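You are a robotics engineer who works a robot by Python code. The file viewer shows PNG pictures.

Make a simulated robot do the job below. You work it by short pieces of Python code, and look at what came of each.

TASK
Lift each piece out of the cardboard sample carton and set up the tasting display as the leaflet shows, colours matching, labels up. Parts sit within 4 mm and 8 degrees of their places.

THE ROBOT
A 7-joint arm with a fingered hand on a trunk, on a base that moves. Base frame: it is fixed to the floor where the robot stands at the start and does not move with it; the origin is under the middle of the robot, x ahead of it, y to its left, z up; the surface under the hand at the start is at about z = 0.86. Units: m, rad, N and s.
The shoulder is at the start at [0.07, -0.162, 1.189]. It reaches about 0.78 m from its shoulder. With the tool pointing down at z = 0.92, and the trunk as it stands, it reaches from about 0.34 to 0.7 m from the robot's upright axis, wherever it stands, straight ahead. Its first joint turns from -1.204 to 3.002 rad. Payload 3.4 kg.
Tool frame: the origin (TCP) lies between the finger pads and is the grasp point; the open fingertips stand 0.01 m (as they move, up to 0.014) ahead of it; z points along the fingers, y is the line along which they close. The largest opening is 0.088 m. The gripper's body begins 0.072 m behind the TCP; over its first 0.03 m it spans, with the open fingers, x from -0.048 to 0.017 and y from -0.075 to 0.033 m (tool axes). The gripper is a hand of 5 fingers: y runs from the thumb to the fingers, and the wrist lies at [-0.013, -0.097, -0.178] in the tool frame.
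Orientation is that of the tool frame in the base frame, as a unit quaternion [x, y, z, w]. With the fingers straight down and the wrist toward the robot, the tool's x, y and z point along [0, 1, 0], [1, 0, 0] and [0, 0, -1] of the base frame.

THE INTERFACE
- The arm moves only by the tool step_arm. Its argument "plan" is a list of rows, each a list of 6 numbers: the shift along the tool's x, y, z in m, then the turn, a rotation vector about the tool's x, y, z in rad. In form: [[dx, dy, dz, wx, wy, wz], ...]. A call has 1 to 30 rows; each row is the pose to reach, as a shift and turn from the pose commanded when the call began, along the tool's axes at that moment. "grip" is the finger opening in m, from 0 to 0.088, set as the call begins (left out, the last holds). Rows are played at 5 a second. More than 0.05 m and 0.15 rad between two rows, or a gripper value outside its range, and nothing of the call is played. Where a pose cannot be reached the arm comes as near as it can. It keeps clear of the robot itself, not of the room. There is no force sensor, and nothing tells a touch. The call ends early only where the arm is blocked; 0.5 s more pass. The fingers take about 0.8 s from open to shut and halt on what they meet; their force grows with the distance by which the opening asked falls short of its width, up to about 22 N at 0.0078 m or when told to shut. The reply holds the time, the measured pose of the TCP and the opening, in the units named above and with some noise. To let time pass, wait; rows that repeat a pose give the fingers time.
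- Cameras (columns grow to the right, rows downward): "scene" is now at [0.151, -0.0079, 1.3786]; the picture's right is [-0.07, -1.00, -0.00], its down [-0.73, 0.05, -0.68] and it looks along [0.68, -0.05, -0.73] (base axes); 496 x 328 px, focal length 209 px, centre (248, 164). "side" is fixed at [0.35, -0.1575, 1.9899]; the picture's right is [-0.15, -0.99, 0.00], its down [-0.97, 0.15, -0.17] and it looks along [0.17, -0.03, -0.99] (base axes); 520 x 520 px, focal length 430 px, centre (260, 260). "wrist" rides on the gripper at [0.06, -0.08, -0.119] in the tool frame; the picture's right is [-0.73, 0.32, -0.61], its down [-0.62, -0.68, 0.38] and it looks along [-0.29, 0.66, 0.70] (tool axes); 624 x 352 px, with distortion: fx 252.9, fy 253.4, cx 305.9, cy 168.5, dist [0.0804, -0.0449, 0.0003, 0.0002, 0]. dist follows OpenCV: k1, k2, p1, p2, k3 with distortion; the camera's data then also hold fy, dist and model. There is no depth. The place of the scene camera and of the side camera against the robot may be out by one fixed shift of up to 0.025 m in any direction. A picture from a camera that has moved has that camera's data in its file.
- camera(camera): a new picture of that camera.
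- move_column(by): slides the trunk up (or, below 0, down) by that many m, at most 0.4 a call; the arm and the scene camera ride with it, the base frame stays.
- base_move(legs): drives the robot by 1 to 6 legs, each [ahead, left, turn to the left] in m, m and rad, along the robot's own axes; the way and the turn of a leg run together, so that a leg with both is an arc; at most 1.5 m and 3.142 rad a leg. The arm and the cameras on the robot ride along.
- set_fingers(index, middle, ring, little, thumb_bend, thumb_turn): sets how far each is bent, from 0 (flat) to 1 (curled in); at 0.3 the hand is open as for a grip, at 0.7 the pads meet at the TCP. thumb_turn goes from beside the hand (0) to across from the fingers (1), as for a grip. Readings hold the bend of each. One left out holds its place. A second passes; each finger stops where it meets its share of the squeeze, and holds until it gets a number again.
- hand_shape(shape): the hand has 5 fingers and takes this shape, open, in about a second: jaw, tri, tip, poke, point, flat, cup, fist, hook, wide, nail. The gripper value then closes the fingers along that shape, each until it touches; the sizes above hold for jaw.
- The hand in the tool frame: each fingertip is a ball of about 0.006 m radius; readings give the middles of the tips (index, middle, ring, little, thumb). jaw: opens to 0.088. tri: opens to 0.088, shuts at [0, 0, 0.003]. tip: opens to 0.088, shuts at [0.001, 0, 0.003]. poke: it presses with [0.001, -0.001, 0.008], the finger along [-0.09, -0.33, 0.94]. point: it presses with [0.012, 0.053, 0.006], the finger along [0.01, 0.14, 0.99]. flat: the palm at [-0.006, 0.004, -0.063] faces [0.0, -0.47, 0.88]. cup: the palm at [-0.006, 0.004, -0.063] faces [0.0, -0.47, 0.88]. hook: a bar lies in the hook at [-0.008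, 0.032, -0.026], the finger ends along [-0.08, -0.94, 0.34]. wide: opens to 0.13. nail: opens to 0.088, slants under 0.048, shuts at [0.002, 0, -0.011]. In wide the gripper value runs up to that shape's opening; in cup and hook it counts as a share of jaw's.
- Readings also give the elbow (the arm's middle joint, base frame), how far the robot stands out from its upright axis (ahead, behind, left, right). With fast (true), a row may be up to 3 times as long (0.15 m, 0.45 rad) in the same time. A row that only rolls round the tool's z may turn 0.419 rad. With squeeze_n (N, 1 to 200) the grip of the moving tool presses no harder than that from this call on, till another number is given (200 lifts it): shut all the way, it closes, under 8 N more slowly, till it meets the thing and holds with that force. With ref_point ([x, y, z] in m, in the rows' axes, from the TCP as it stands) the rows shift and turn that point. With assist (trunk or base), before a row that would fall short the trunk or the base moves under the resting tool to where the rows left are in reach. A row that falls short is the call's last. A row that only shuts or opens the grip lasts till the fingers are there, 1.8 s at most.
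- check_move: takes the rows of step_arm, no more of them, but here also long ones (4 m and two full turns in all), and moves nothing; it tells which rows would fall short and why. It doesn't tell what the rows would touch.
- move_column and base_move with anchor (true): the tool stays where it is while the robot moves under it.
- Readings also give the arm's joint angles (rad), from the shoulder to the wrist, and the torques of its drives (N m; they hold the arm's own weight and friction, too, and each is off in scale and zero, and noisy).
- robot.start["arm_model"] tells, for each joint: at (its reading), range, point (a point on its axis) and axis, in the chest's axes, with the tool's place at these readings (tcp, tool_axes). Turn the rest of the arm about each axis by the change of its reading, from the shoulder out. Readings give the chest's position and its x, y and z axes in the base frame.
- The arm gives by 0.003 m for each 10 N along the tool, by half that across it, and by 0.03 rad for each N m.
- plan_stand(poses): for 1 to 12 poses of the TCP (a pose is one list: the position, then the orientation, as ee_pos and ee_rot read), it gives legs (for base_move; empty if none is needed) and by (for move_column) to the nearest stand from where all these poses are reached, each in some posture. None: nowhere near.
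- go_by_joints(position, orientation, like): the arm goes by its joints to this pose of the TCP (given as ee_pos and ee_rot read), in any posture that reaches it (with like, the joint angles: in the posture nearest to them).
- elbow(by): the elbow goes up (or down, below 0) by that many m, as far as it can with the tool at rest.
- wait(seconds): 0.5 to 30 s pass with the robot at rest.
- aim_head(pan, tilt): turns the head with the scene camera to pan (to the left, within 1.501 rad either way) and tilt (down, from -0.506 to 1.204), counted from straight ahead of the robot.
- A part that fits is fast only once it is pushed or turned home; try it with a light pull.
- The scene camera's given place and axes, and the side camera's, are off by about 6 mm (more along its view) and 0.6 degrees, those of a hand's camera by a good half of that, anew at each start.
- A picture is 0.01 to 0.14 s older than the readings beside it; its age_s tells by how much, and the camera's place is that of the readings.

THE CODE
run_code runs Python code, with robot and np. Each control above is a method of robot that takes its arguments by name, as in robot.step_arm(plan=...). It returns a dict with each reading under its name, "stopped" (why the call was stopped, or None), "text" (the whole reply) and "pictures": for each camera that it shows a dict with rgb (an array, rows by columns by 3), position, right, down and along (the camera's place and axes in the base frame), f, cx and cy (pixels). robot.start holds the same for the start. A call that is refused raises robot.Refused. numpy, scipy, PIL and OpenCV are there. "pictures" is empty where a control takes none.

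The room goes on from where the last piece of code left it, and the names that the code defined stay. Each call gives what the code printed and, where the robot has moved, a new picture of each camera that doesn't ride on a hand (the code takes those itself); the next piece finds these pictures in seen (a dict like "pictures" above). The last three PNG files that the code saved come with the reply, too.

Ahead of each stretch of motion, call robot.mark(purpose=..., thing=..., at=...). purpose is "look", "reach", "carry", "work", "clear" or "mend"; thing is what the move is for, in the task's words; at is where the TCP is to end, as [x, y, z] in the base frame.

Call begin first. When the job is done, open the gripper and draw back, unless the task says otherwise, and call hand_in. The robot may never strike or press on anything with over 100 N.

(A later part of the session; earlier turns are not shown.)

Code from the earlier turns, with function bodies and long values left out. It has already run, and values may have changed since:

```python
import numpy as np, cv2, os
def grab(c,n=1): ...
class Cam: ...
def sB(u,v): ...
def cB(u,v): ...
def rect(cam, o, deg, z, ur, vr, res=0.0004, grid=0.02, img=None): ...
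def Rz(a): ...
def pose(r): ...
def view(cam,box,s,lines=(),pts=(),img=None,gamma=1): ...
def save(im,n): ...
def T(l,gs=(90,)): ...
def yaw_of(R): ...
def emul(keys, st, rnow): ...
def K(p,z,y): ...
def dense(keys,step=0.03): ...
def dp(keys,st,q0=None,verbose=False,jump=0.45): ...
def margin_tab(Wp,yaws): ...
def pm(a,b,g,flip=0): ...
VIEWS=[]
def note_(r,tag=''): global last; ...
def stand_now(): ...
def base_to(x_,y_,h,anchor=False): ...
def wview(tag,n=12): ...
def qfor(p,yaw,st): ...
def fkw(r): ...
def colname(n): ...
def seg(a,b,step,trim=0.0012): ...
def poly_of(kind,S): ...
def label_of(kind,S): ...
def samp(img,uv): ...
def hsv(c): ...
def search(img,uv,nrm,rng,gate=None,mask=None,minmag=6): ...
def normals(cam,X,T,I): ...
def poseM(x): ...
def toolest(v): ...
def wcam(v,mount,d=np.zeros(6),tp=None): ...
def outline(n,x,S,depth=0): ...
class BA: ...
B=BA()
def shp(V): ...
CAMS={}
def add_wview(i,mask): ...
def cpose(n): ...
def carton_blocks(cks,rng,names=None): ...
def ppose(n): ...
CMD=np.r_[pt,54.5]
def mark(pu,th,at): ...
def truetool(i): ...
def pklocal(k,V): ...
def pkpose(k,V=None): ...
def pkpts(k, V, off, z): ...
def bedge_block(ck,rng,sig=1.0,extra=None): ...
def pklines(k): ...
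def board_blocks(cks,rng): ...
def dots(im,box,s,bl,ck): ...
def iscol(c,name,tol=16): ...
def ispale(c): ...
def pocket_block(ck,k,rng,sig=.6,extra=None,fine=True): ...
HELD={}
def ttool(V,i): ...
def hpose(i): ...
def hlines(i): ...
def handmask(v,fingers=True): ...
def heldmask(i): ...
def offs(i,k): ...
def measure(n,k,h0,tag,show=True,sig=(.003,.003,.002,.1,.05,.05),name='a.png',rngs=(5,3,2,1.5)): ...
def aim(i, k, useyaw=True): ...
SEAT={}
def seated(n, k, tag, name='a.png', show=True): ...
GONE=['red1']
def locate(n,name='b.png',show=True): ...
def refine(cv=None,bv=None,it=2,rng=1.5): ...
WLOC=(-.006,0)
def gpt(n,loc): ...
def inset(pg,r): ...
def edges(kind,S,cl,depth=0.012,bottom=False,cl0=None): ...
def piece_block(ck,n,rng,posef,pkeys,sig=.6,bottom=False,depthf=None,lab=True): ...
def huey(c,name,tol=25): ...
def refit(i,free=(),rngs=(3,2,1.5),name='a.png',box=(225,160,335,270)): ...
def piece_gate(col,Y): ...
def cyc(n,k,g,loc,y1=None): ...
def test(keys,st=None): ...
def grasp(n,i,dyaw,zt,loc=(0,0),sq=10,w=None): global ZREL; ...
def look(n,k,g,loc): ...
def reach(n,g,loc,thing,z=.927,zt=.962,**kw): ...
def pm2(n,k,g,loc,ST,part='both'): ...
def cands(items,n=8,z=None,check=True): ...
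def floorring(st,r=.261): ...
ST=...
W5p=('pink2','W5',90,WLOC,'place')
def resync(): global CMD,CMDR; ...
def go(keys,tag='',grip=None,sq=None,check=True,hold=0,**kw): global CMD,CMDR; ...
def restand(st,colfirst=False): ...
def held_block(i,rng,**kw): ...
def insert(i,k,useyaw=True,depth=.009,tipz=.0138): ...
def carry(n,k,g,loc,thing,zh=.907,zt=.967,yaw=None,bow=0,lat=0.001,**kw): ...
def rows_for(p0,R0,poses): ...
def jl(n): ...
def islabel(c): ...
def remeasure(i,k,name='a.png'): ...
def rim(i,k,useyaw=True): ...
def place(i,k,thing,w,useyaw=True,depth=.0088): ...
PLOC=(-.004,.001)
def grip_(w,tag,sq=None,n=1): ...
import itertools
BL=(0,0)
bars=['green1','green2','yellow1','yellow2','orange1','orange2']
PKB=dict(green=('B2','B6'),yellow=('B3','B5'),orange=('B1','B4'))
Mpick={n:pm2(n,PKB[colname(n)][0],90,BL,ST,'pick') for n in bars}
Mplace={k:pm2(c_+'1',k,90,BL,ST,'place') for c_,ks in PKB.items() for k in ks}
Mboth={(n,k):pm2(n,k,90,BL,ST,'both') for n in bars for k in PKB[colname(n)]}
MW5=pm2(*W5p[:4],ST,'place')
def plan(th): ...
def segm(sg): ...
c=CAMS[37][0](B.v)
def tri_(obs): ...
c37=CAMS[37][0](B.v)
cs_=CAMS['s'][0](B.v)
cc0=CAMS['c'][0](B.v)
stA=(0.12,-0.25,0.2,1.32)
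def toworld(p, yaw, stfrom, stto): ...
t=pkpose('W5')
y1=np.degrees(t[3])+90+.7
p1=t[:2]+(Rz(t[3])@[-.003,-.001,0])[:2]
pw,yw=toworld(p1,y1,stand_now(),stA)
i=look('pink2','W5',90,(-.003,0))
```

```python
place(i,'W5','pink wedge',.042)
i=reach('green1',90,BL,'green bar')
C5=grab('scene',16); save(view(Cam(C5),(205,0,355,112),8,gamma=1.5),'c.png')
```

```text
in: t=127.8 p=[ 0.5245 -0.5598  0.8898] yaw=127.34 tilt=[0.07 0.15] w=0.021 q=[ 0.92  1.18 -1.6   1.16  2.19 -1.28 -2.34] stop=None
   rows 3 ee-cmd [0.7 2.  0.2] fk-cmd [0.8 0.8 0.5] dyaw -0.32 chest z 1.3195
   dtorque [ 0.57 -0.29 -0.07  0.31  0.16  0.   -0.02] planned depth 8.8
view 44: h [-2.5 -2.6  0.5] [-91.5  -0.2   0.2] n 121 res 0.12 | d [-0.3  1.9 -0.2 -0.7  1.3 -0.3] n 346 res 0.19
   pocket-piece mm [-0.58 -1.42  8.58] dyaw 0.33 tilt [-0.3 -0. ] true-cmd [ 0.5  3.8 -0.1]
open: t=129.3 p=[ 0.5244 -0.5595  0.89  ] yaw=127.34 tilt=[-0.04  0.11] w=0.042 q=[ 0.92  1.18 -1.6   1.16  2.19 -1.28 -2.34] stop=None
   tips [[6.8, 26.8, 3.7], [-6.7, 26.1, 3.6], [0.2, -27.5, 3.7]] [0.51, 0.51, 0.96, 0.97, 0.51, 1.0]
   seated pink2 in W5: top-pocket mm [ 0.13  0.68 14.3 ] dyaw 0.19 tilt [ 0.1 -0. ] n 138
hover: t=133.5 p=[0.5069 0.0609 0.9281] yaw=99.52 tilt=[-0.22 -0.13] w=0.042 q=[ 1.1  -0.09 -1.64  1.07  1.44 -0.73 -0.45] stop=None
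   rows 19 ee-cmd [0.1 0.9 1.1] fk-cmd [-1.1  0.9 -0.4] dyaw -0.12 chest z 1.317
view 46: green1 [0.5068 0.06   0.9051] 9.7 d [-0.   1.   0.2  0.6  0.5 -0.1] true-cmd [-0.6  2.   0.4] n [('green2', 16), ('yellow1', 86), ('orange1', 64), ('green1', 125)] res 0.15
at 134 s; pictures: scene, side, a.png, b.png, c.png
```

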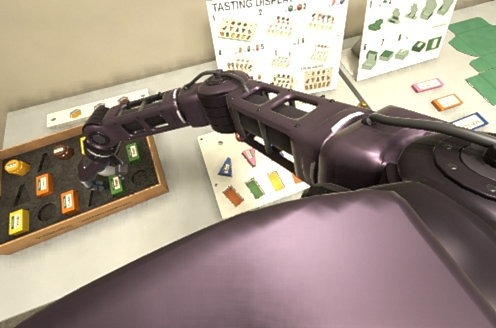

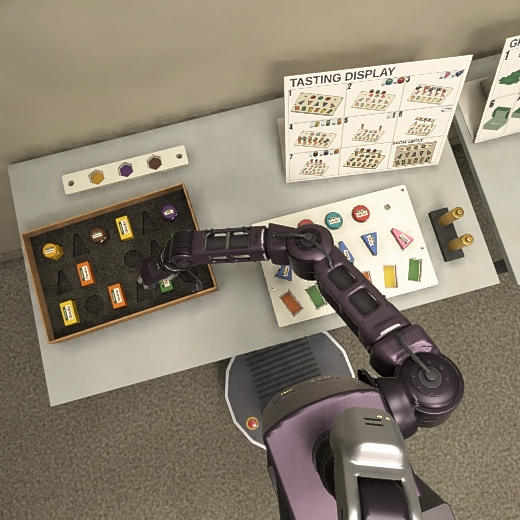

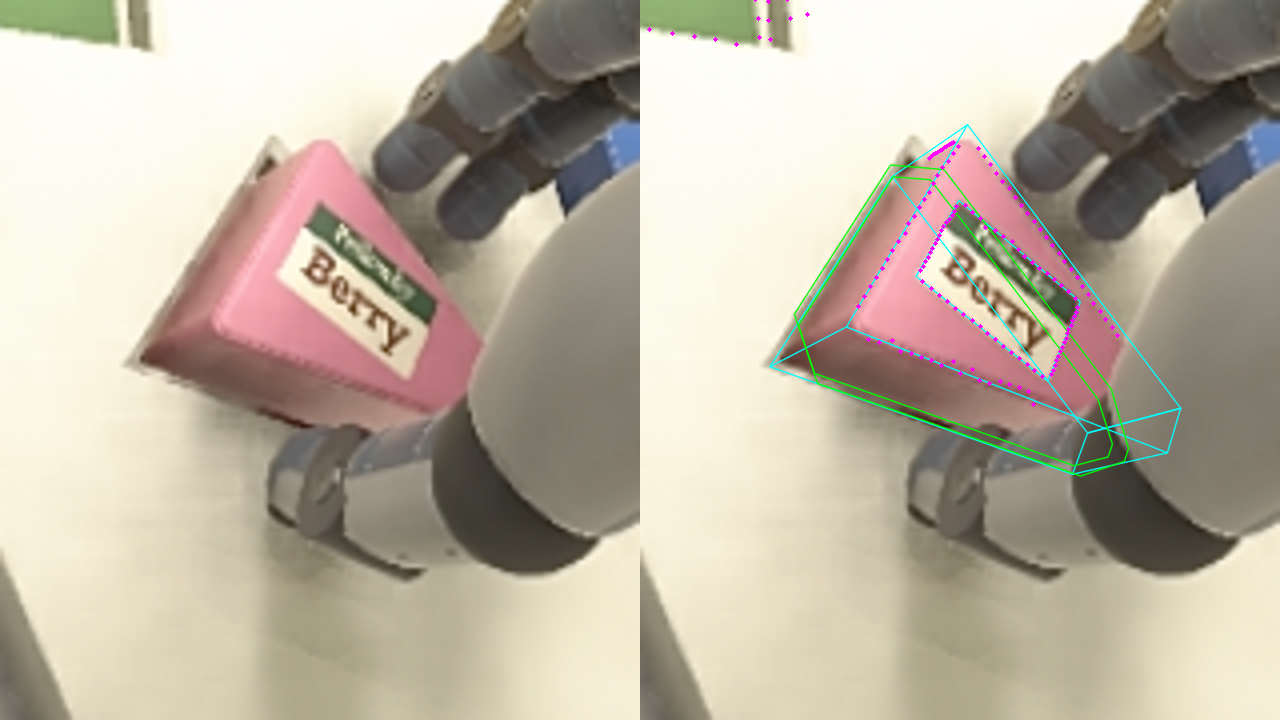

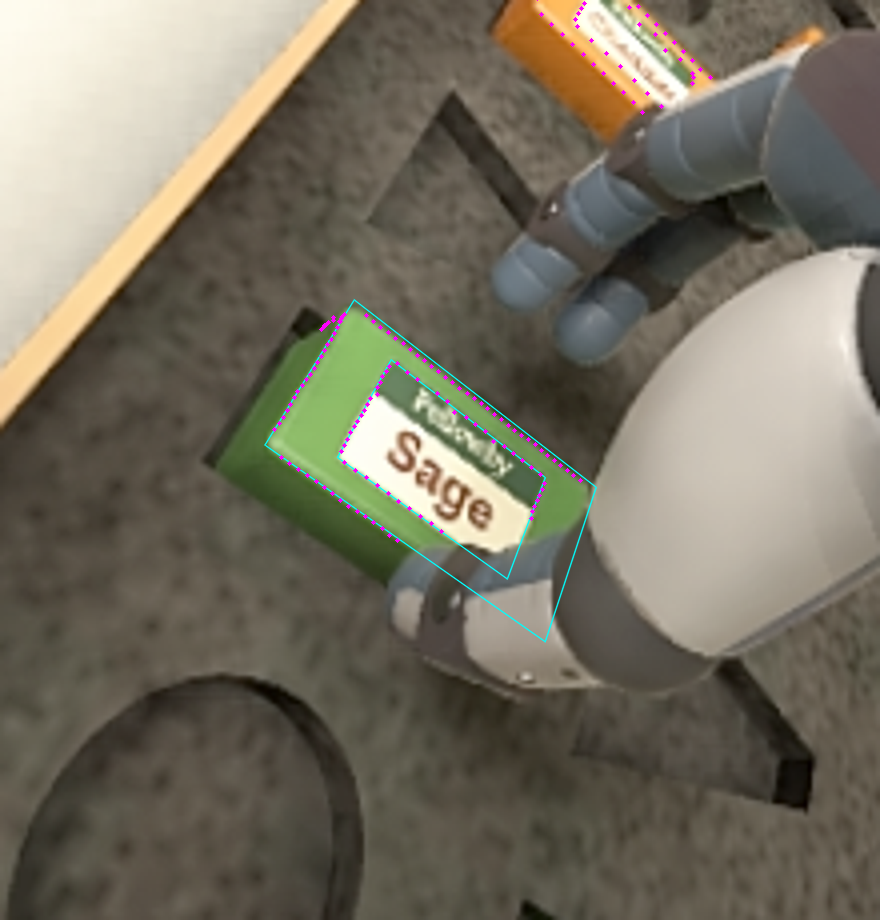

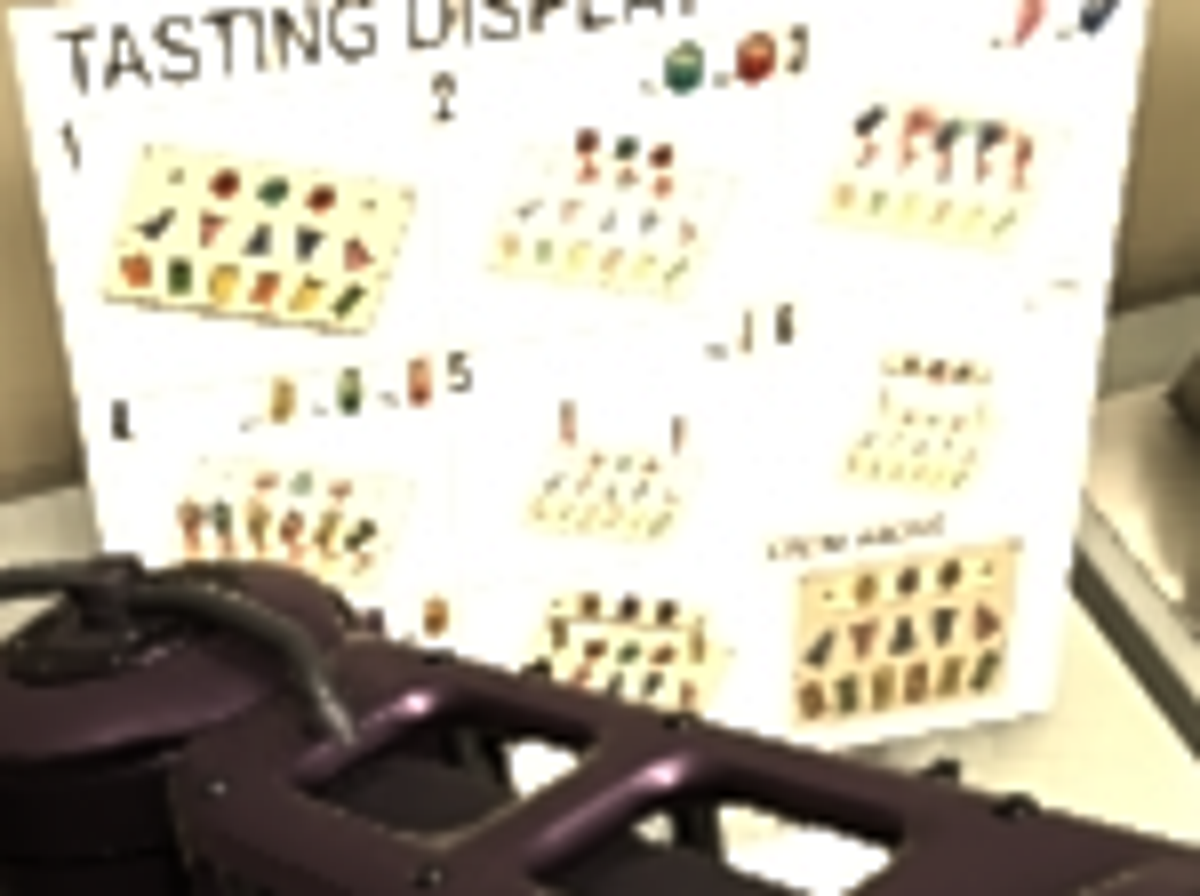

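```python
grasp('green1',i,90,.904,BL)
assert .022<last['gripper_width']<.032
B.prior['Hbar']=(np.array([.024]),np.array([.0007]))
i=carry('green1','B2',90,BL,'green bar',lat=.0005)
```

```text
down: t=135.2 p=[0.5078 0.0596 0.9022] yaw=99.52 tilt=[-0.11 -0.01] w=0.0425 q=[ 1.04 -0.12 -1.63  0.98  1.46 -0.7  -0.55] stop=None
   rows 3 ee-cmd [ 0.4  1.6 -1.4] fk-cmd [-0.2  1.2 -2.3] dyaw -0.23 chest z 1.317
   dtorque [-0.92  0.42 -1.13 -0.87 -0.08 -0.46  0.01]
shut: t=135.9 p=[0.5078 0.06   0.9026] yaw=99.52 tilt=[-0.01  0.11] w=0.0273 q=[ 1.04 -0.12 -1.63  0.98  1.46 -0.7  -0.55] stop=None
settle: t=136.4 p=[0.5077 0.0596 0.9023] yaw=99.52 tilt=[-0.01  0.11] w=0.0246 q=[ 1.04 -0.12 -1.63  0.98  1.46 -0.7  -0.55] stop=None
   tips [[8.1, 18.1, 3.7], [-6.7, 18.5, 2.8], [-0.6, -20.7, 1.9]] [0.59, 0.59, 0.96, 0.97, 0.58, 1.0]
   gripped: true [0.5073 0.0608 0.9036] true-cmd [-0.1  2.8  0. ] zrel 1.5 sd 0.21
carry: t=140.3 p=[ 0.408  -0.3144  0.9066] yaw=109.58 tilt=[ 0.25 -0.07] w=0.0243 q=[ 1.04  1.1  -1.91  2.13  1.38 -0.54 -0.82] stop=None
   rows 14 ee-cmd [-0.8  0.8 -0.4] fk-cmd [-0.8  0.9  0.1] dyaw -0.25 chest z 1.3186
view 48: h [-2.3  1.   1.8] [-89.6   0.2  -0. ] n 136 res 0.12 | d [-0.   0.1  1.   1.   0.3 -1.2] n 124 res 0.1
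   pocket-piece mm [  1.     1.12 -11.37] dyaw -0.1 tilt [-0.1  0.1] true-cmd [-0.7  1.   0.9]
   tips [[8.1, 17.4, 4.6], [-6.7, 18.5, 2.8], [-0.2, -19.5, 1.9]]
at 140 s; pictures: scene, side, a.png
```

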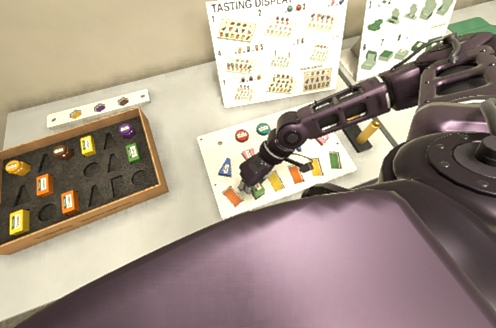

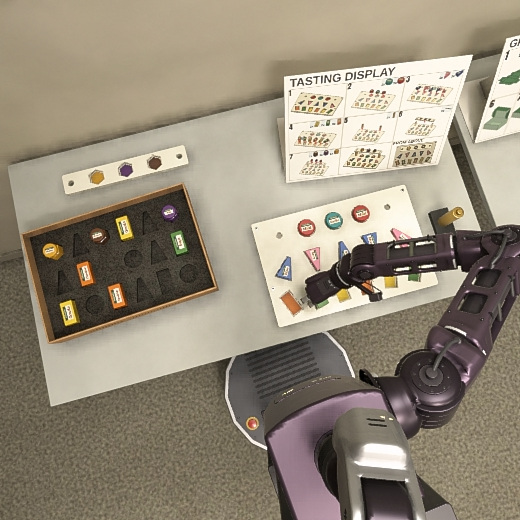

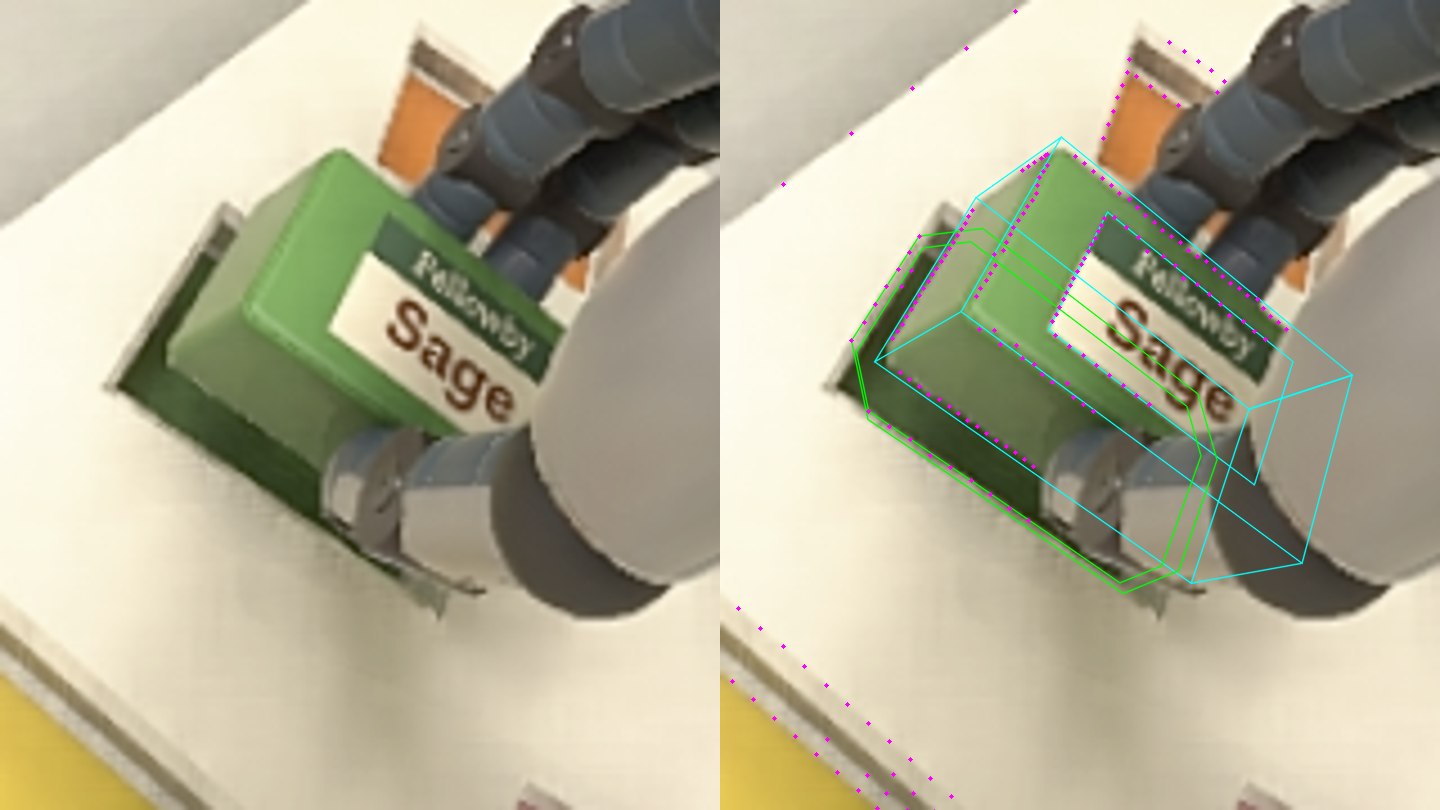

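```python
place(i,'B2','green bar',.040)
def tseq(items,st):
    out=[]
    for n,k,part in items:
        ks=cyc(n,k,90,BL); ks=dict(both=ks,pick=ks[:3],place=ks[3:])[part]; t=test(ks,st); out.append('ok' if t.startswith('every') else t[18:80])
    return out
it=[('yellow2','B3','both'),('orange1','B1','both'),('orange2','B4','both'),('orange1','B4','both'),('orange2','B1','both'),('yellow1','B5','pick')]
for st in [(0.12,0.02,0.1,1.32),(0.12,0.02,0.2,1.32),(0.12,0.0,0.3,1.32),(0.14,0.0,0.1,1.32),(0.14,-0.02,0.2,1.32),(0.12,0.02,0.1,1.28),(0.12,-0.03,0.3,1.3),(0.14,0.02,0,1.32)]:
    print(st,round(np.hypot(st[0]-.29,st[1]-.315),3),tseq(it,st),[round(float(pm2(n,k,90,BL,np.array([st]),p)[0]),2) for n,k,p in it])
```

```text
in: t=141.2 p=[ 0.4091 -0.3145  0.8889] yaw=109.58 tilt=[0.11 0.02] w=0.0244 q=[ 1.    1.06 -1.91  2.06  1.4  -0.5  -0.86] stop=None
   rows 3 ee-cmd [-0.8 -0.4  1.6] fk-cmd [-1.4  1.1  0.3] dyaw -0.01 chest z 1.3176
   dtorque [ 0.6   1.    0.2  -1.05 -0.34  0.25 -0.08] planned depth 8.4
view 49: h [-1.8  2.1  1.2] [-89.7  -5.4  -1. ] n 110 res 0.16 | d [ 0.3  0.8  1.   0.9 -0.1 -1.2] n 110 res 0.1
   pocket-piece mm [-0.84 -1.67  7.74] dyaw -0.01 tilt [-4.9 -2.8] true-cmd [-0.7  1.3  2. ]
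open: t=142.5 p=[ 0.4106 -0.3126  0.8871] yaw=109.58 tilt=[ 0.25 -0.07] w=0.0402 q=[ 1.    1.06 -1.91  2.06  1.39 -0.5  -0.86] stop=None
   tips [[7.2, 26.5, 4.7], [-7.1, 26.0, 3.1], [0.4, -27.4, 3.0]] [0.51, 0.52, 0.97, 0.97, 0.52, 1.0]
   seated green1 in B2: top-pocket mm [-0.29 -0.1  14.09] dyaw 0.42 tilt [-0.1 -0.6] n 120
(0.12, 0.02, 0.1, 1.32) 0.34 ['ok', 'ok', 'ok', 'ok', 'ok', 'ok'] [-0.01, 0.07, 0.06, 0.06, 0.07, 0.26]
(0.12, 0.02, 0.2, 1.32) 0.34 ['ok', 'ok', 'ok', 'ok', 'ok', 'ok'] [0.06, -0.08, -0.01, -0.01, -0.08, 0.39]
(0.12, 0.0, 0.3, 1.32) 0.358 ['ok', 'ok', 'row 6 (row 6: joint 3, 5 at its end (1 is at the shoulder); sh', 'row 6 (row 6: joint 3, 5 at its end (1 is at the shoulder); sh', 'ok', 'ok'] [-0.12, 0.01, -0.22, -0.22, 0.01, 0.44]
(0.14, 0.0, 0.1, 1.32) 0.349 ['ok', 'ok', 'ok', 'ok', 'ok', 'ok'] [0.09, 0.07, 0.04, 0.04, 0.07, 0.2]
(0.14, -0.02, 0.2, 1.32) 0.367 ['ok', 'ok', 'ok', 'ok', 'ok', 'ok'] [-0.14, 0.05, -0.06, -0.06, 0.05, 0.25]
(0.12, 0.02, 0.1, 1.28) 0.34 ['ok', 'ok', 'ok', 'ok', 'ok', 'ok'] [-0.05, -0.07, -0.0, -0.0, -0.07, 0.29]
(0.12, -0.03, 0.3, 1.3) 0.385 ['ok', 'ok', 'ok', 'ok', 'ok', 'ok'] [-0.08, 0.07, -0.27, -0.27, 0.07, 0.35]
(0.14, 0.02, 0, 1.32) 0.331 ['ok', 'ok', 'ok', 'ok', 'ok', 'ok'] [0.01, 0.23, 0.07, 0.07, 0.22, 0.16]
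at 143 s; pictures: scene, side, c.png, a.png
```

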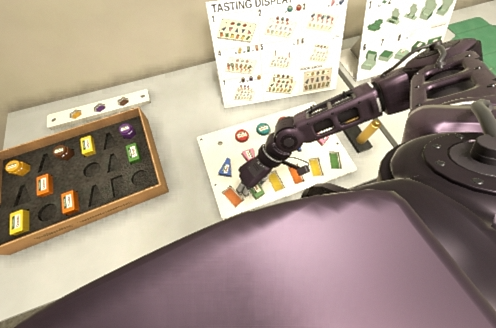

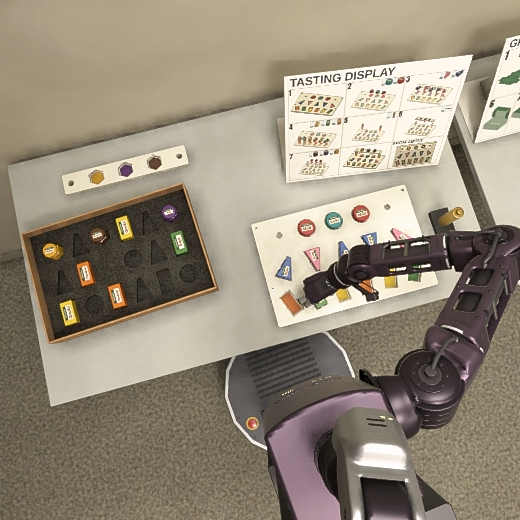

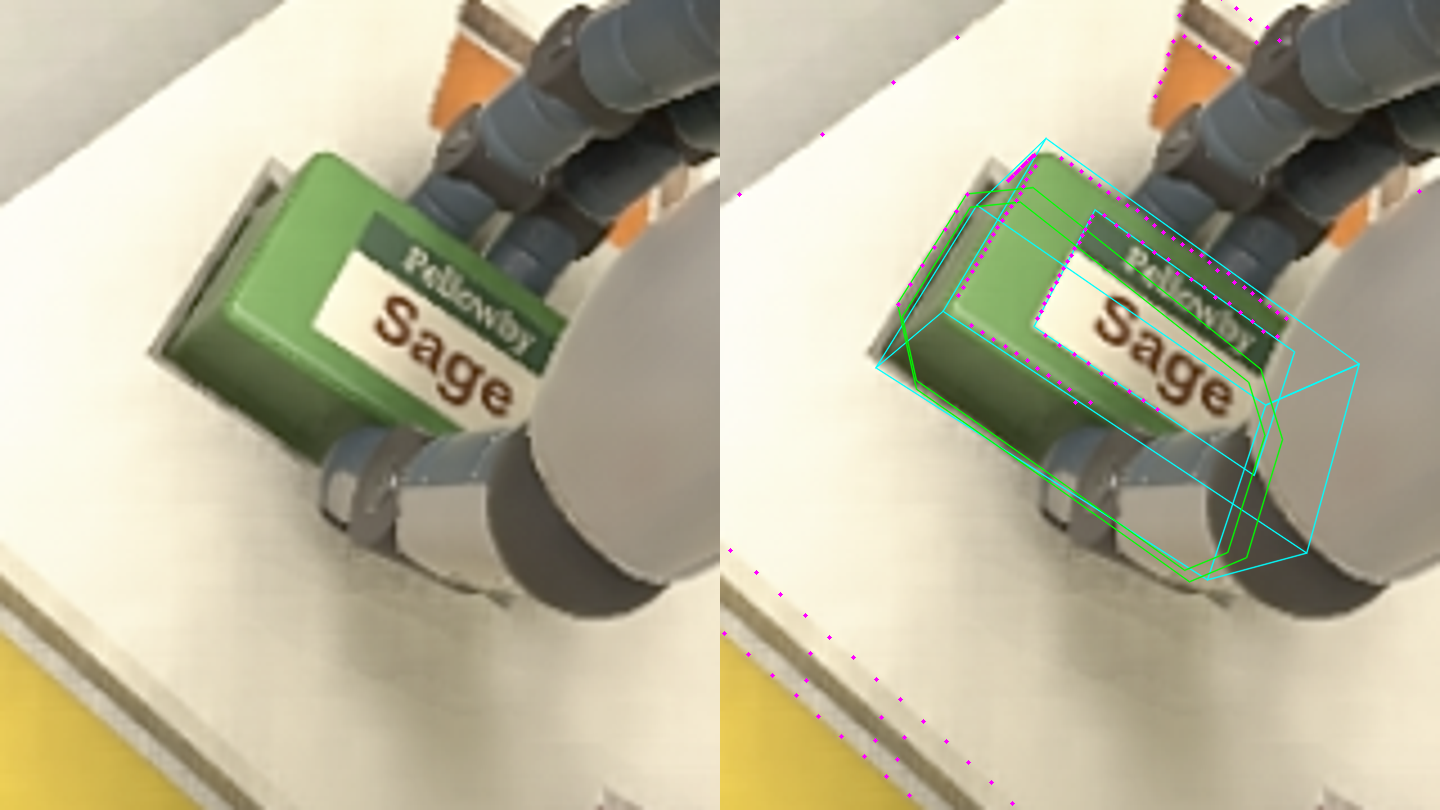

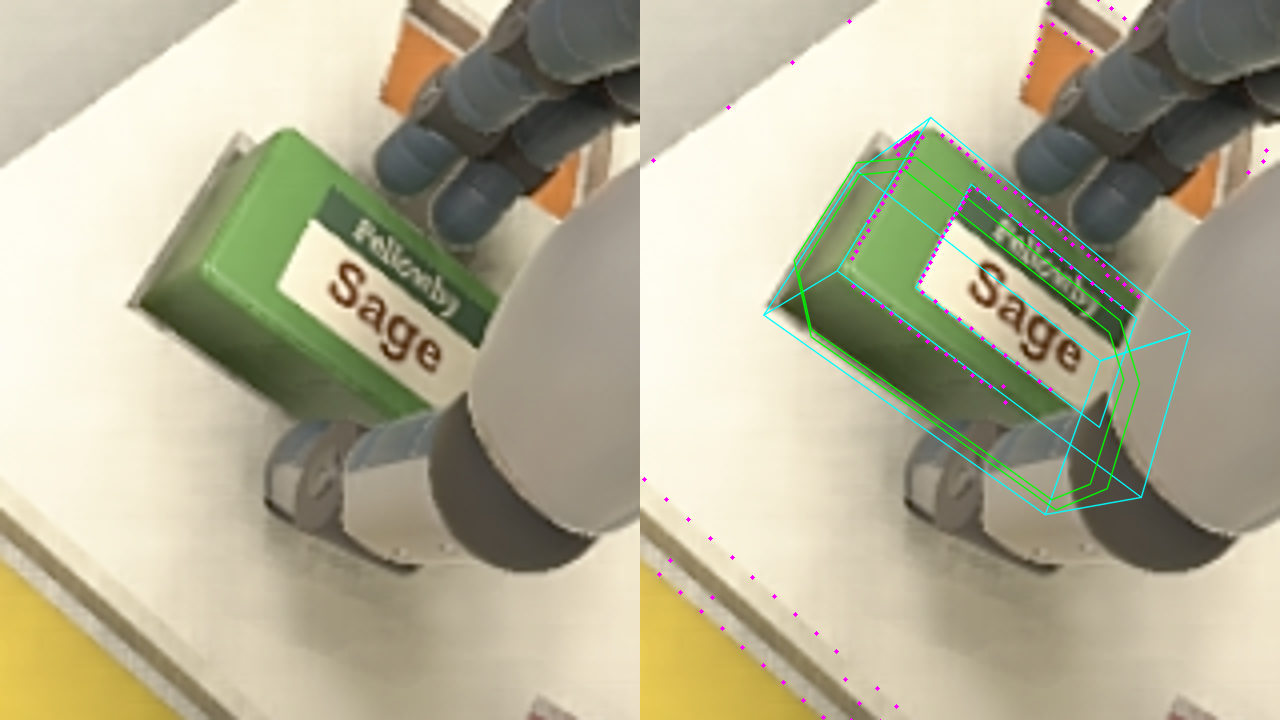

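```python
def place(i,k,thing,w,useyaw=True,depth=.0088):
    n=HELD[i]; bot,t,dy,tilt=offs(i,k); assert np.abs(tilt).max()<4 and np.linalg.norm((t[:3]-bot)[:2])<.008
    if np.linalg.norm((t[:3]-bot)[:2])>.001 or (useyaw and abs(dy)>1.5): i=rim(i,k,useyaw)
    insert(i,k,useyaw,depth)
    mark('clear',thing,CMD[:3]); grip_(w,'open'); seated(n,k,n+' seated')
    hp=SEAT[k][1]; assert abs(hp[2]-pkpose(k)[2]-(.012 if k[0]=='R' else .014))<.0018,'not flat'
def tiltsign(): pass
stB=(0.13,0.01,0.1,1.32); YL=(0,-.0015)
g_,y_=gpt('yellow2',YL); mark('reach','yellow bar',[g_[0],g_[1],.904])
go([[CMD[0],CMD[1],.965,CMD[3]],[CMD[0]+.08,CMD[1]+.06,.968,CMD[3]]],'up',rad=.025)
restand(stB)
go([[g_[0],g_[1],.965,y_+90],[g_[0],g_[1],.935,y_+90]],'hover',rad=.02)
i=locate('yellow2')[0]
c=CAMS[i][0](B.v); save(view(c,(265,110,365,215),6,jl('brown'),gamma=.7),'c.png')
```

```text
up: t=144.5 p=[ 0.4904 -0.252   0.9681] yaw=109.58 tilt=[ 0.13 -0.09] w=0.0402 q=[ 1.24  0.91 -1.78  1.99  1.66 -0.72 -0.82] stop=None
   rows 7 ee-cmd [0.5 2.1 0.1] fk-cmd [-0.1  1.1  0.7] dyaw -0.14 chest z 1.3183
base: t=146.9 p=[ 0.4938 -0.0427  0.967 ] yaw=103.10 tilt=[0.23 0.03] w=0.0402 q=[ 1.24  0.91 -1.78  1.99  1.65 -0.72 -0.82] stop=None
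  stand (0.122, 0.0109, 0.095, 1.317)
hover: t=149.6 p=[0.6568 0.1456 0.9347] yaw=99.87 tilt=[-0.24  0.09] w=0.0402 q=[ 1.17  0.05 -1.56  0.72  1.95 -0.96 -1.23] stop=None
   rows 9 ee-cmd [ 0.1  1.2 -0.3] fk-cmd [-0.3  0.4 -0.8] dyaw 0.22 chest z 1.3171
view 51: yellow2 [0.6567 0.1459 0.9051] 9.6 d [-0.9  0.8 -0.  -0.6 -0.8  0.1] true-cmd [-0.8  1.8 -0.7] n [('yellow2', 126), ('orange2', 91), ('orange1', 53)] res 0.15
at 150 s; pictures: scene, side, b.png, c.png
```

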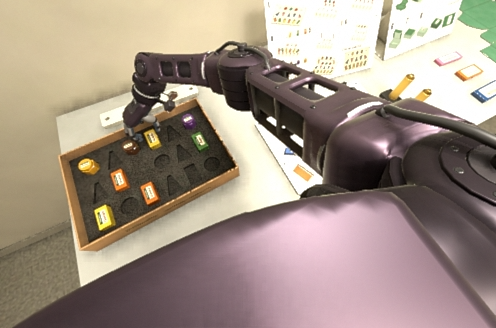

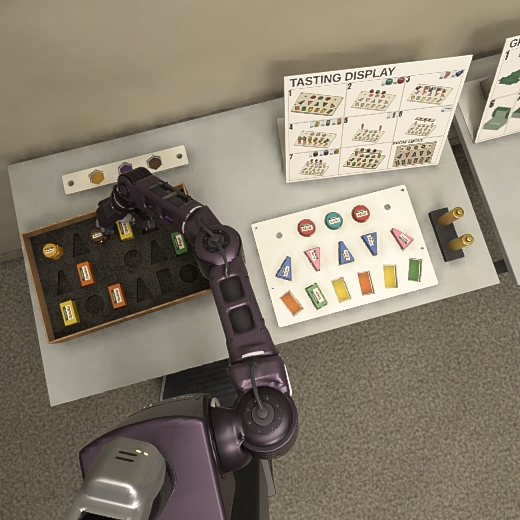

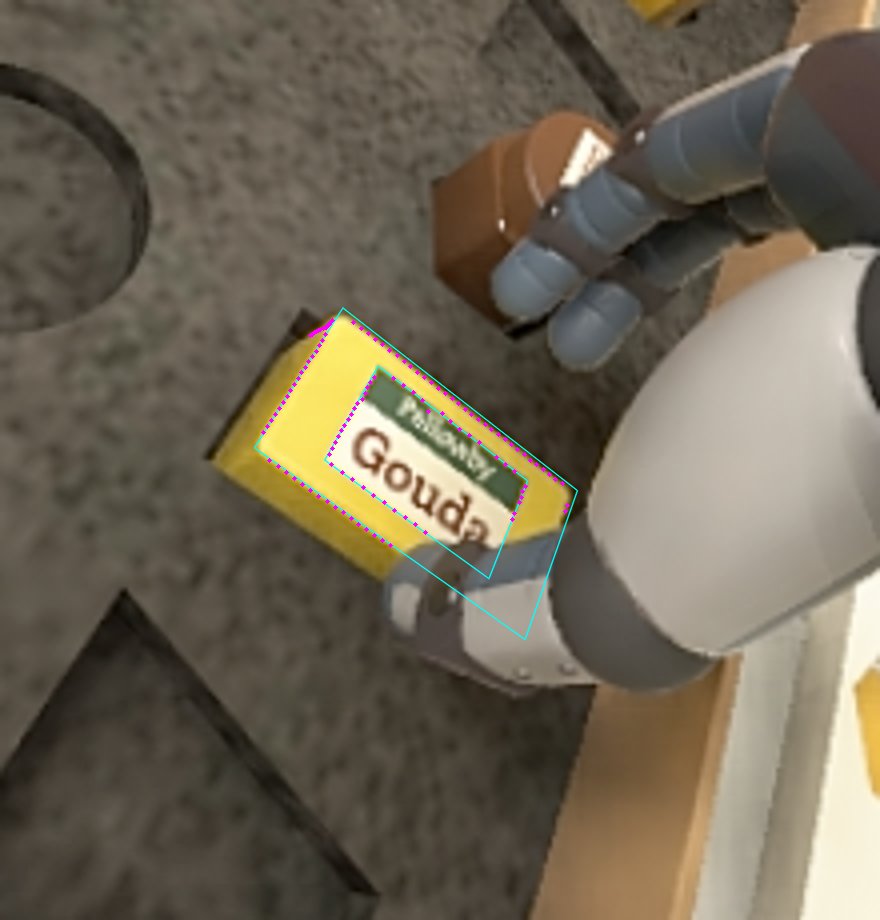

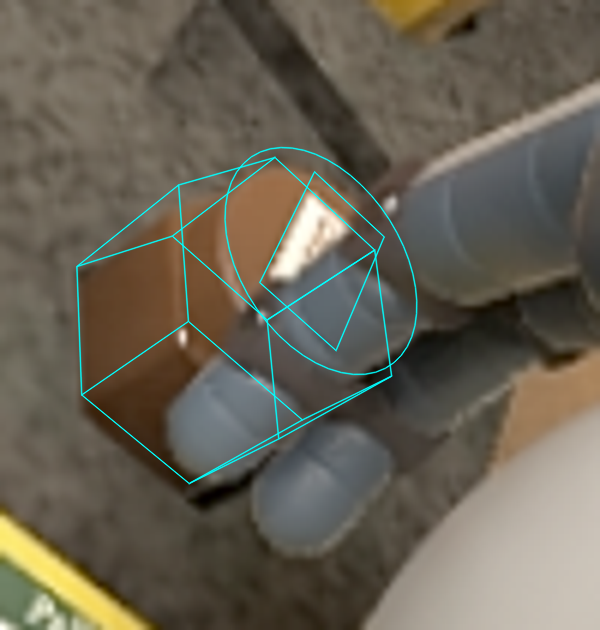

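```python
OFFZ=0.0
grasp('yellow2',i,90,.9042,(0,-.001))
assert .022<last['gripper_width']<.032
i=carry('yellow2','B3',90,BL,'yellow bar',lat=.001,zt=.972)
```

```text
down: t=150.6 p=[0.6564 0.1454 0.9051] yaw=99.40 tilt=[0. 0.] w=0.0402 q=[ 1.12 -0.01 -1.53  0.57  1.95 -0.96 -1.34] stop=None
   rows 3 ee-cmd [-1.3  2.3  0.6] fk-cmd [-1.   0.4  0.8] dyaw -0.06 chest z 1.3171
   dtorque [-0.45 -0.99 -0.53 -0.24  0.06 -0.14 -0.04]
shut: t=151.7 p=[0.657  0.1452 0.9053] yaw=99.40 tilt=[0. 0.] w=0.0258 q=[ 1.11 -0.02 -1.53  0.56  1.95 -0.96 -1.35] stop=None
settle: t=152.2 p=[0.6567 0.1448 0.9054] yaw=99.40 tilt=[0.11 0.01] w=0.0258 q=[ 1.11 -0.01 -1.53  0.58  1.95 -0.95 -1.34] stop=None
   tips [[8.0, 18.6, 3.3], [-7.6, 18.9, 2.4], [-0.6, -19.7, 1.8]] [0.58, 0.58, 0.99, 1.0, 0.58, 1.0]
   gripped: true [0.655  0.1465 0.905 ] true-cmd [-2.7  3.4  0.4] zrel 0.2 sd 0.29
carry: t=156.3 p=[ 0.4159 -0.3801  0.9059] yaw=100.55 tilt=[ 0.01 -0.11] w=0.0258 q=[ 0.8   1.5  -1.66  1.47  2.4  -0.99 -2.26] stop=None
   rows 18 ee-cmd [-0.1  1.1 -1.1] fk-cmd [-1.1  1.1 -2.1] dyaw -0.04 chest z 1.3172
view 53: h [-1.3 -1.8  0.4] [-90.1   1.    0.1] n 134 res 0.15 | d [ 0.3  1.6  0.8  1.  -0.3 -0.6] n 126 res 0.11
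   pocket-piece mm [-1.27 -3.1  -8.54] dyaw 0.19 tilt [0.9 0.4] true-cmd [-0.2  3.2 -0.5]
   tips [[7.0, 17.9, 3.5], [-7.6, 18.9, 2.4], [-0.6, -19.7, 1.8]]
at 156 s; pictures: scene, side, a.png
```

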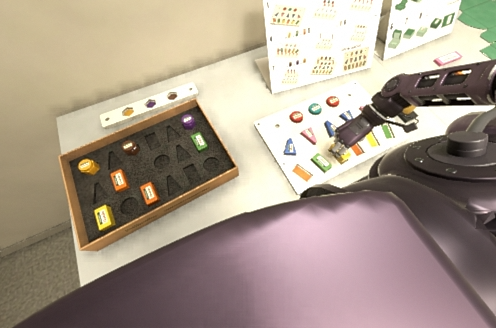

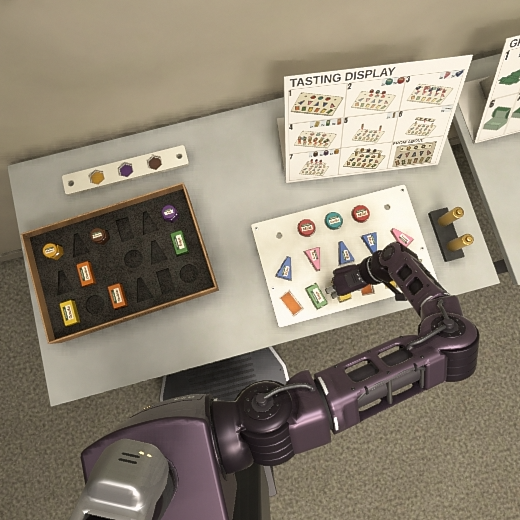

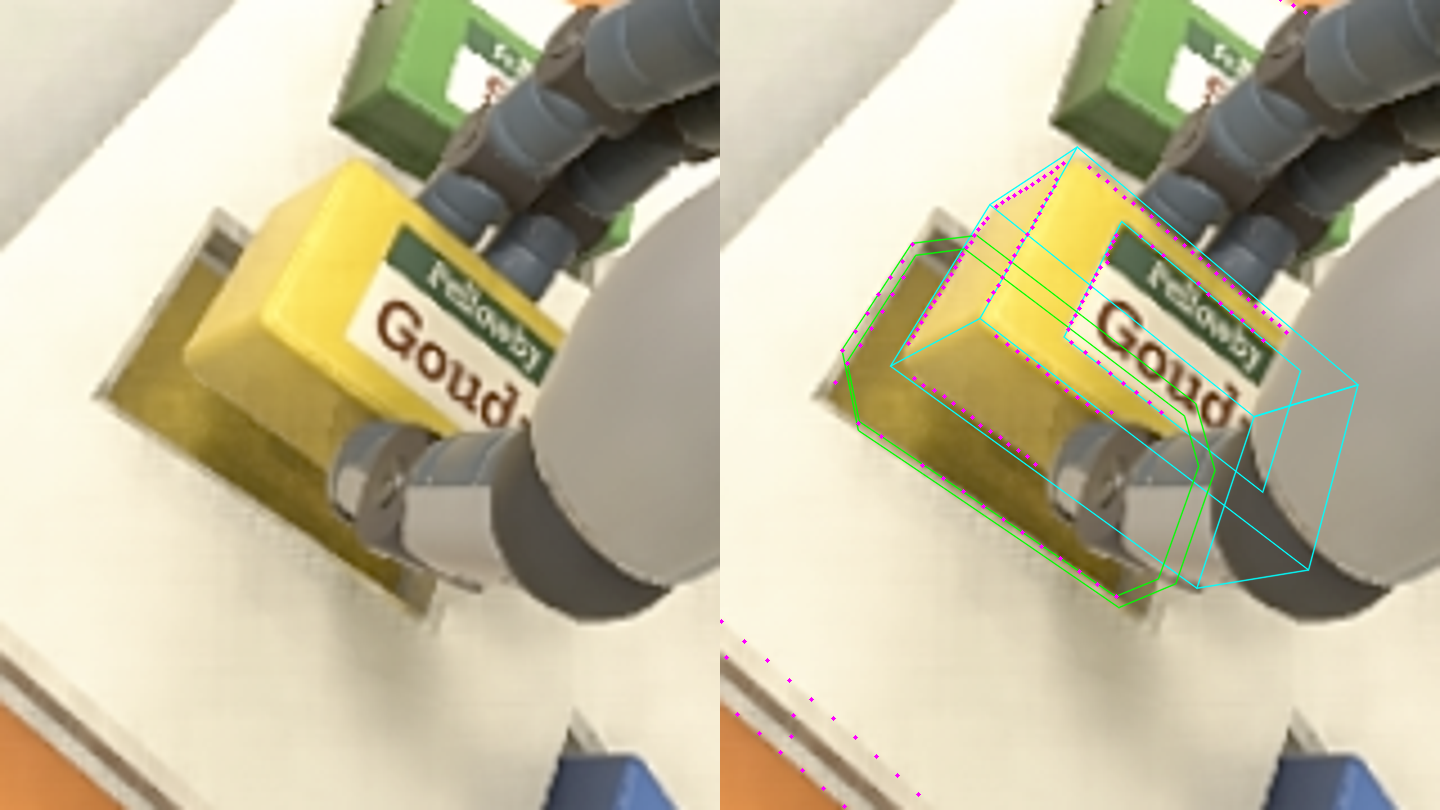

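```python
place(i,'B3','yellow bar',.042)
def carry(n,k,g,loc,thing,zh=.908,zt=.967,yaw=None,bow=0,lat=0.001,**kw):
    if n not in GONE: GONE.append(n)
    t=pkpose(k); y1=np.degrees(t[3])+g if yaw is None else yaw
    p1=t[:2]+(Rz(t[3])@[loc[0],loc[1],0])[:2]+lat*np.array([np.cos(np.radians(y1)),np.sin(np.radians(y1))])-OFFXY
    mark('carry',thing,[p1[0],p1[1],t[2]+.014])
    mid=[[(CMD[0]+p1[0])/2+bow,(CMD[1]+p1[1])/2,zt,(CMD[3]+y1)/2]] if bow else []
    up_=[[CMD[0],CMD[1],zt,CMD[3]]] if CMD[2]<zt-.02 else []
    go(up_+mid+[[p1[0],p1[1],zt-.017,y1],[p1[0],p1[1],zh,y1]],'carry',rad=[.022]*len(up_)+[.1]*len(mid)+[.022],**kw)
    return look(n,k,g,loc)
OFFXY=np.array([0,.0027])
i=reach('orange1',90,BL,'orange bar')
grasp('orange1',i,90,.904,BL)
assert .022<last['gripper_width']<.032
i=carry('orange1','B4',90,BL,'orange bar')
```

```text
rim: t=157.3 p=[ 0.4154 -0.3827  0.9026] yaw=100.55 tilt=[ 0.14 -0.22] w=0.0258 q=[ 0.79  1.49 -1.66  1.44  2.42 -0.99 -2.28] stop=None
   rows 1 ee-cmd [0.7 1.6 0.6] fk-cmd [ 0.1  0.7 -1. ] dyaw -0.26 chest z 1.3172
view 54: h [-1.5 -1.8  0.6] [-90.3   1.1   0.1] n 134 res 0.14 | d [-0.   0.8  1.4  0.3 -0.2 -0.2] n 95 res 0.24
   pocket-piece mm [-0.45  1.32 -5.58] dyaw 0.32 tilt [0.9 0.5] true-cmd [0.3 2.1 1.4]
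in: t=158.4 p=[ 0.4137 -0.3823  0.8898] yaw=101.02 tilt=[ 0.13 -0.1 ] w=0.0258 q=[ 0.77  1.46 -1.67  1.4   2.44 -0.98 -2.31] stop=None
   rows 3 ee-cmd [-0.5  0.7  2.2] fk-cmd [-0.3  2.1  3.7] dyaw -0.15 chest z 1.3195
   dtorque [ 0.61 -1.78  0.45  0.31  0.    0.86 -0.08] planned depth 8.8
view 55: h [-1.2 -0.7  0.6] [-90.   -6.2  -0.7] n 99 res 0.14 | d [ 0.2  0.8  0.4  1.6 -0.1 -0. ] n 113 res 0.12
   pocket-piece mm [-1.41 -0.94  7.06] dyaw -0.36 tilt [-6.1 -1.8] true-cmd [-0.2  2.   3. ]
Traceback (most recent call last):
  File "code70", line 2, in <module>
    place(i,'B3','yellow bar',.042)
    ~~~~~^^^^^^^^^^^^^^^^^^^^^^^^^^
  File "code68", line 5, in place
    insert(i,k,useyaw,depth)
    ~~~~~~^^^^^^^^^^^^^^^^^^
  File "code52", line 40, in insert
    assert t[2]-bot[2]>min(.005,a[2]-zt-.002) and np.abs(dt[:4]).max()<2.0 and np.abs(tilt).max()<5,'not in'
           ^^^^^^^^^^^^^^^^^^^^^^^^^^^^^^^^^^^^^^^^^^^^^^^^^^^^^^^^^^^^^^^^^^^^^^^^^^^^^^^^^^^^^^^^
AssertionError: not in
at 158 s; pictures: scene, side, c.png
```

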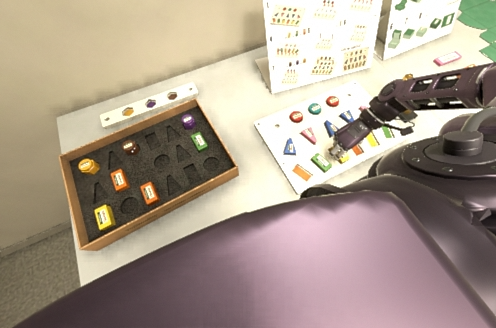

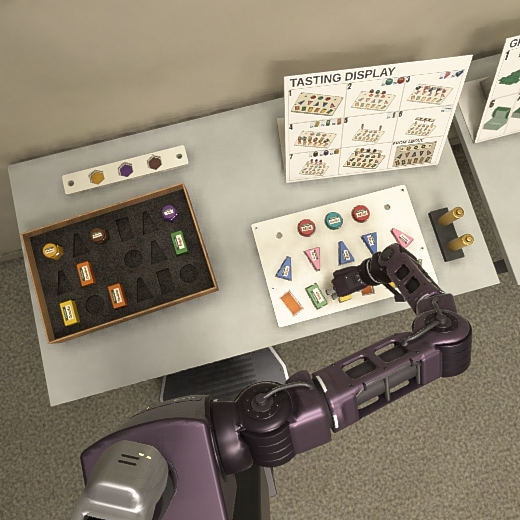

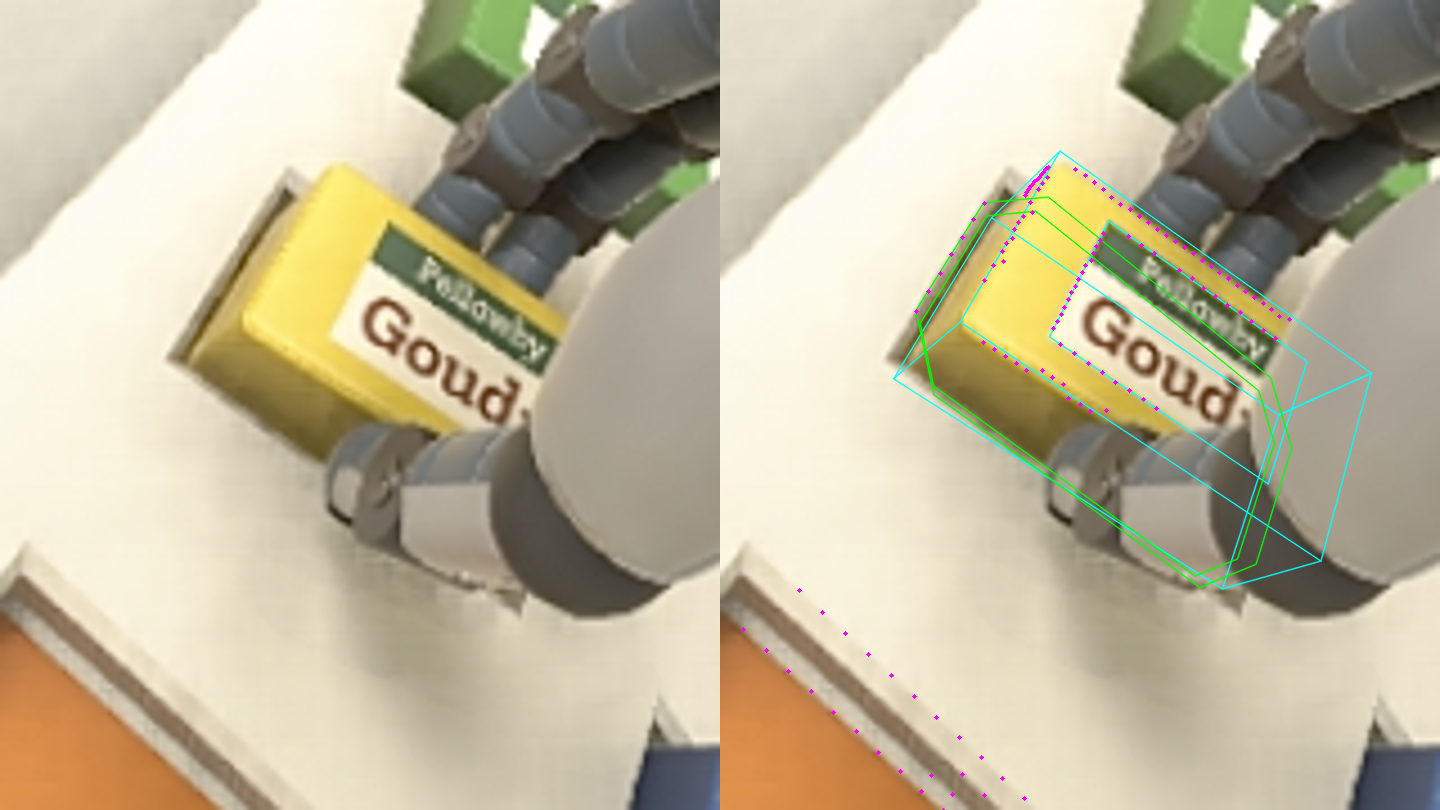

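```python
mark('clear','yellow bar',CMD[:3]); grip_(.042,'open'); j=seated('yellow2','B3','yellow2 seated')
for q in (47,48,49,50,53,54,55,j):
    v=VIEWS[q]; print(q,v['tag'],'true-cmd',np.round((ttool(B.v,q)[0]-v['cmd'][:3])*1e3,1),'est-cmd',np.round((v['tp'][0]-v['cmd'][:3])*1e3,1))
t=pkpose('B3'); ims=[rect(CAMS[q][0](B.v),t[:2],np.degrees(t[3]),z,(-.04,.04),(-.025,.025),res=.00012,grid=.005) for q,z in ((53,t[2]),(j,t[2]),(j,t[2]+.014))]
save(np.concatenate(ims,1),'b.png')
```

```text
open: t=159.7 p=[ 0.416  -0.3821  0.8895] yaw=101.02 tilt=[ 0.13 -0.1 ] w=0.0416 q=[ 0.77  1.45 -1.67  1.4   2.44 -0.98 -2.31] stop=None
   tips [[6.7, 27.3, 4.7], [-6.7, 27.0, 2.5], [0.0, -27.8, 3.1]] [0.51, 0.51, 0.95, 0.97, 0.51, 1.0]
   seated yellow2 in B3: top-pocket mm [-1.28 -2.71 16.86] dyaw 0.73 tilt [-1.3  0.5] n 116
47 green1 gripped true-cmd [-0.1  2.8  0. ] est-cmd [ 0.2  1.1 -0.8]
48 green1 over B2 true-cmd [-0.7  1.   0.9] est-cmd [-0.6  0.9 -0.1]
49 green1 in true-cmd [-0.7  1.3  2. ] est-cmd [-1.   0.5  1. ]
50 green1 seated true-cmd [0.8 1.6 0.6] est-cmd [ 1.3  0.3 -0.6]
53 yellow2 over B3 true-cmd [-0.2  3.2 -0.5] est-cmd [-0.5  1.6 -1.3]
54 yellow2 at rim true-cmd [0.3 2.1 1.4] est-cmd [ 0.3  1.3 -0.1]
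55 yellow2 in true-cmd [-0.2  2.   3. ] est-cmd [-0.4  1.3  2.6]
56 yellow2 seated true-cmd [1.7 1.2 2.5] est-cmd [1.7 0.5 1.3]
at 160 s; pictures: scene, side, a.png, b.png
```

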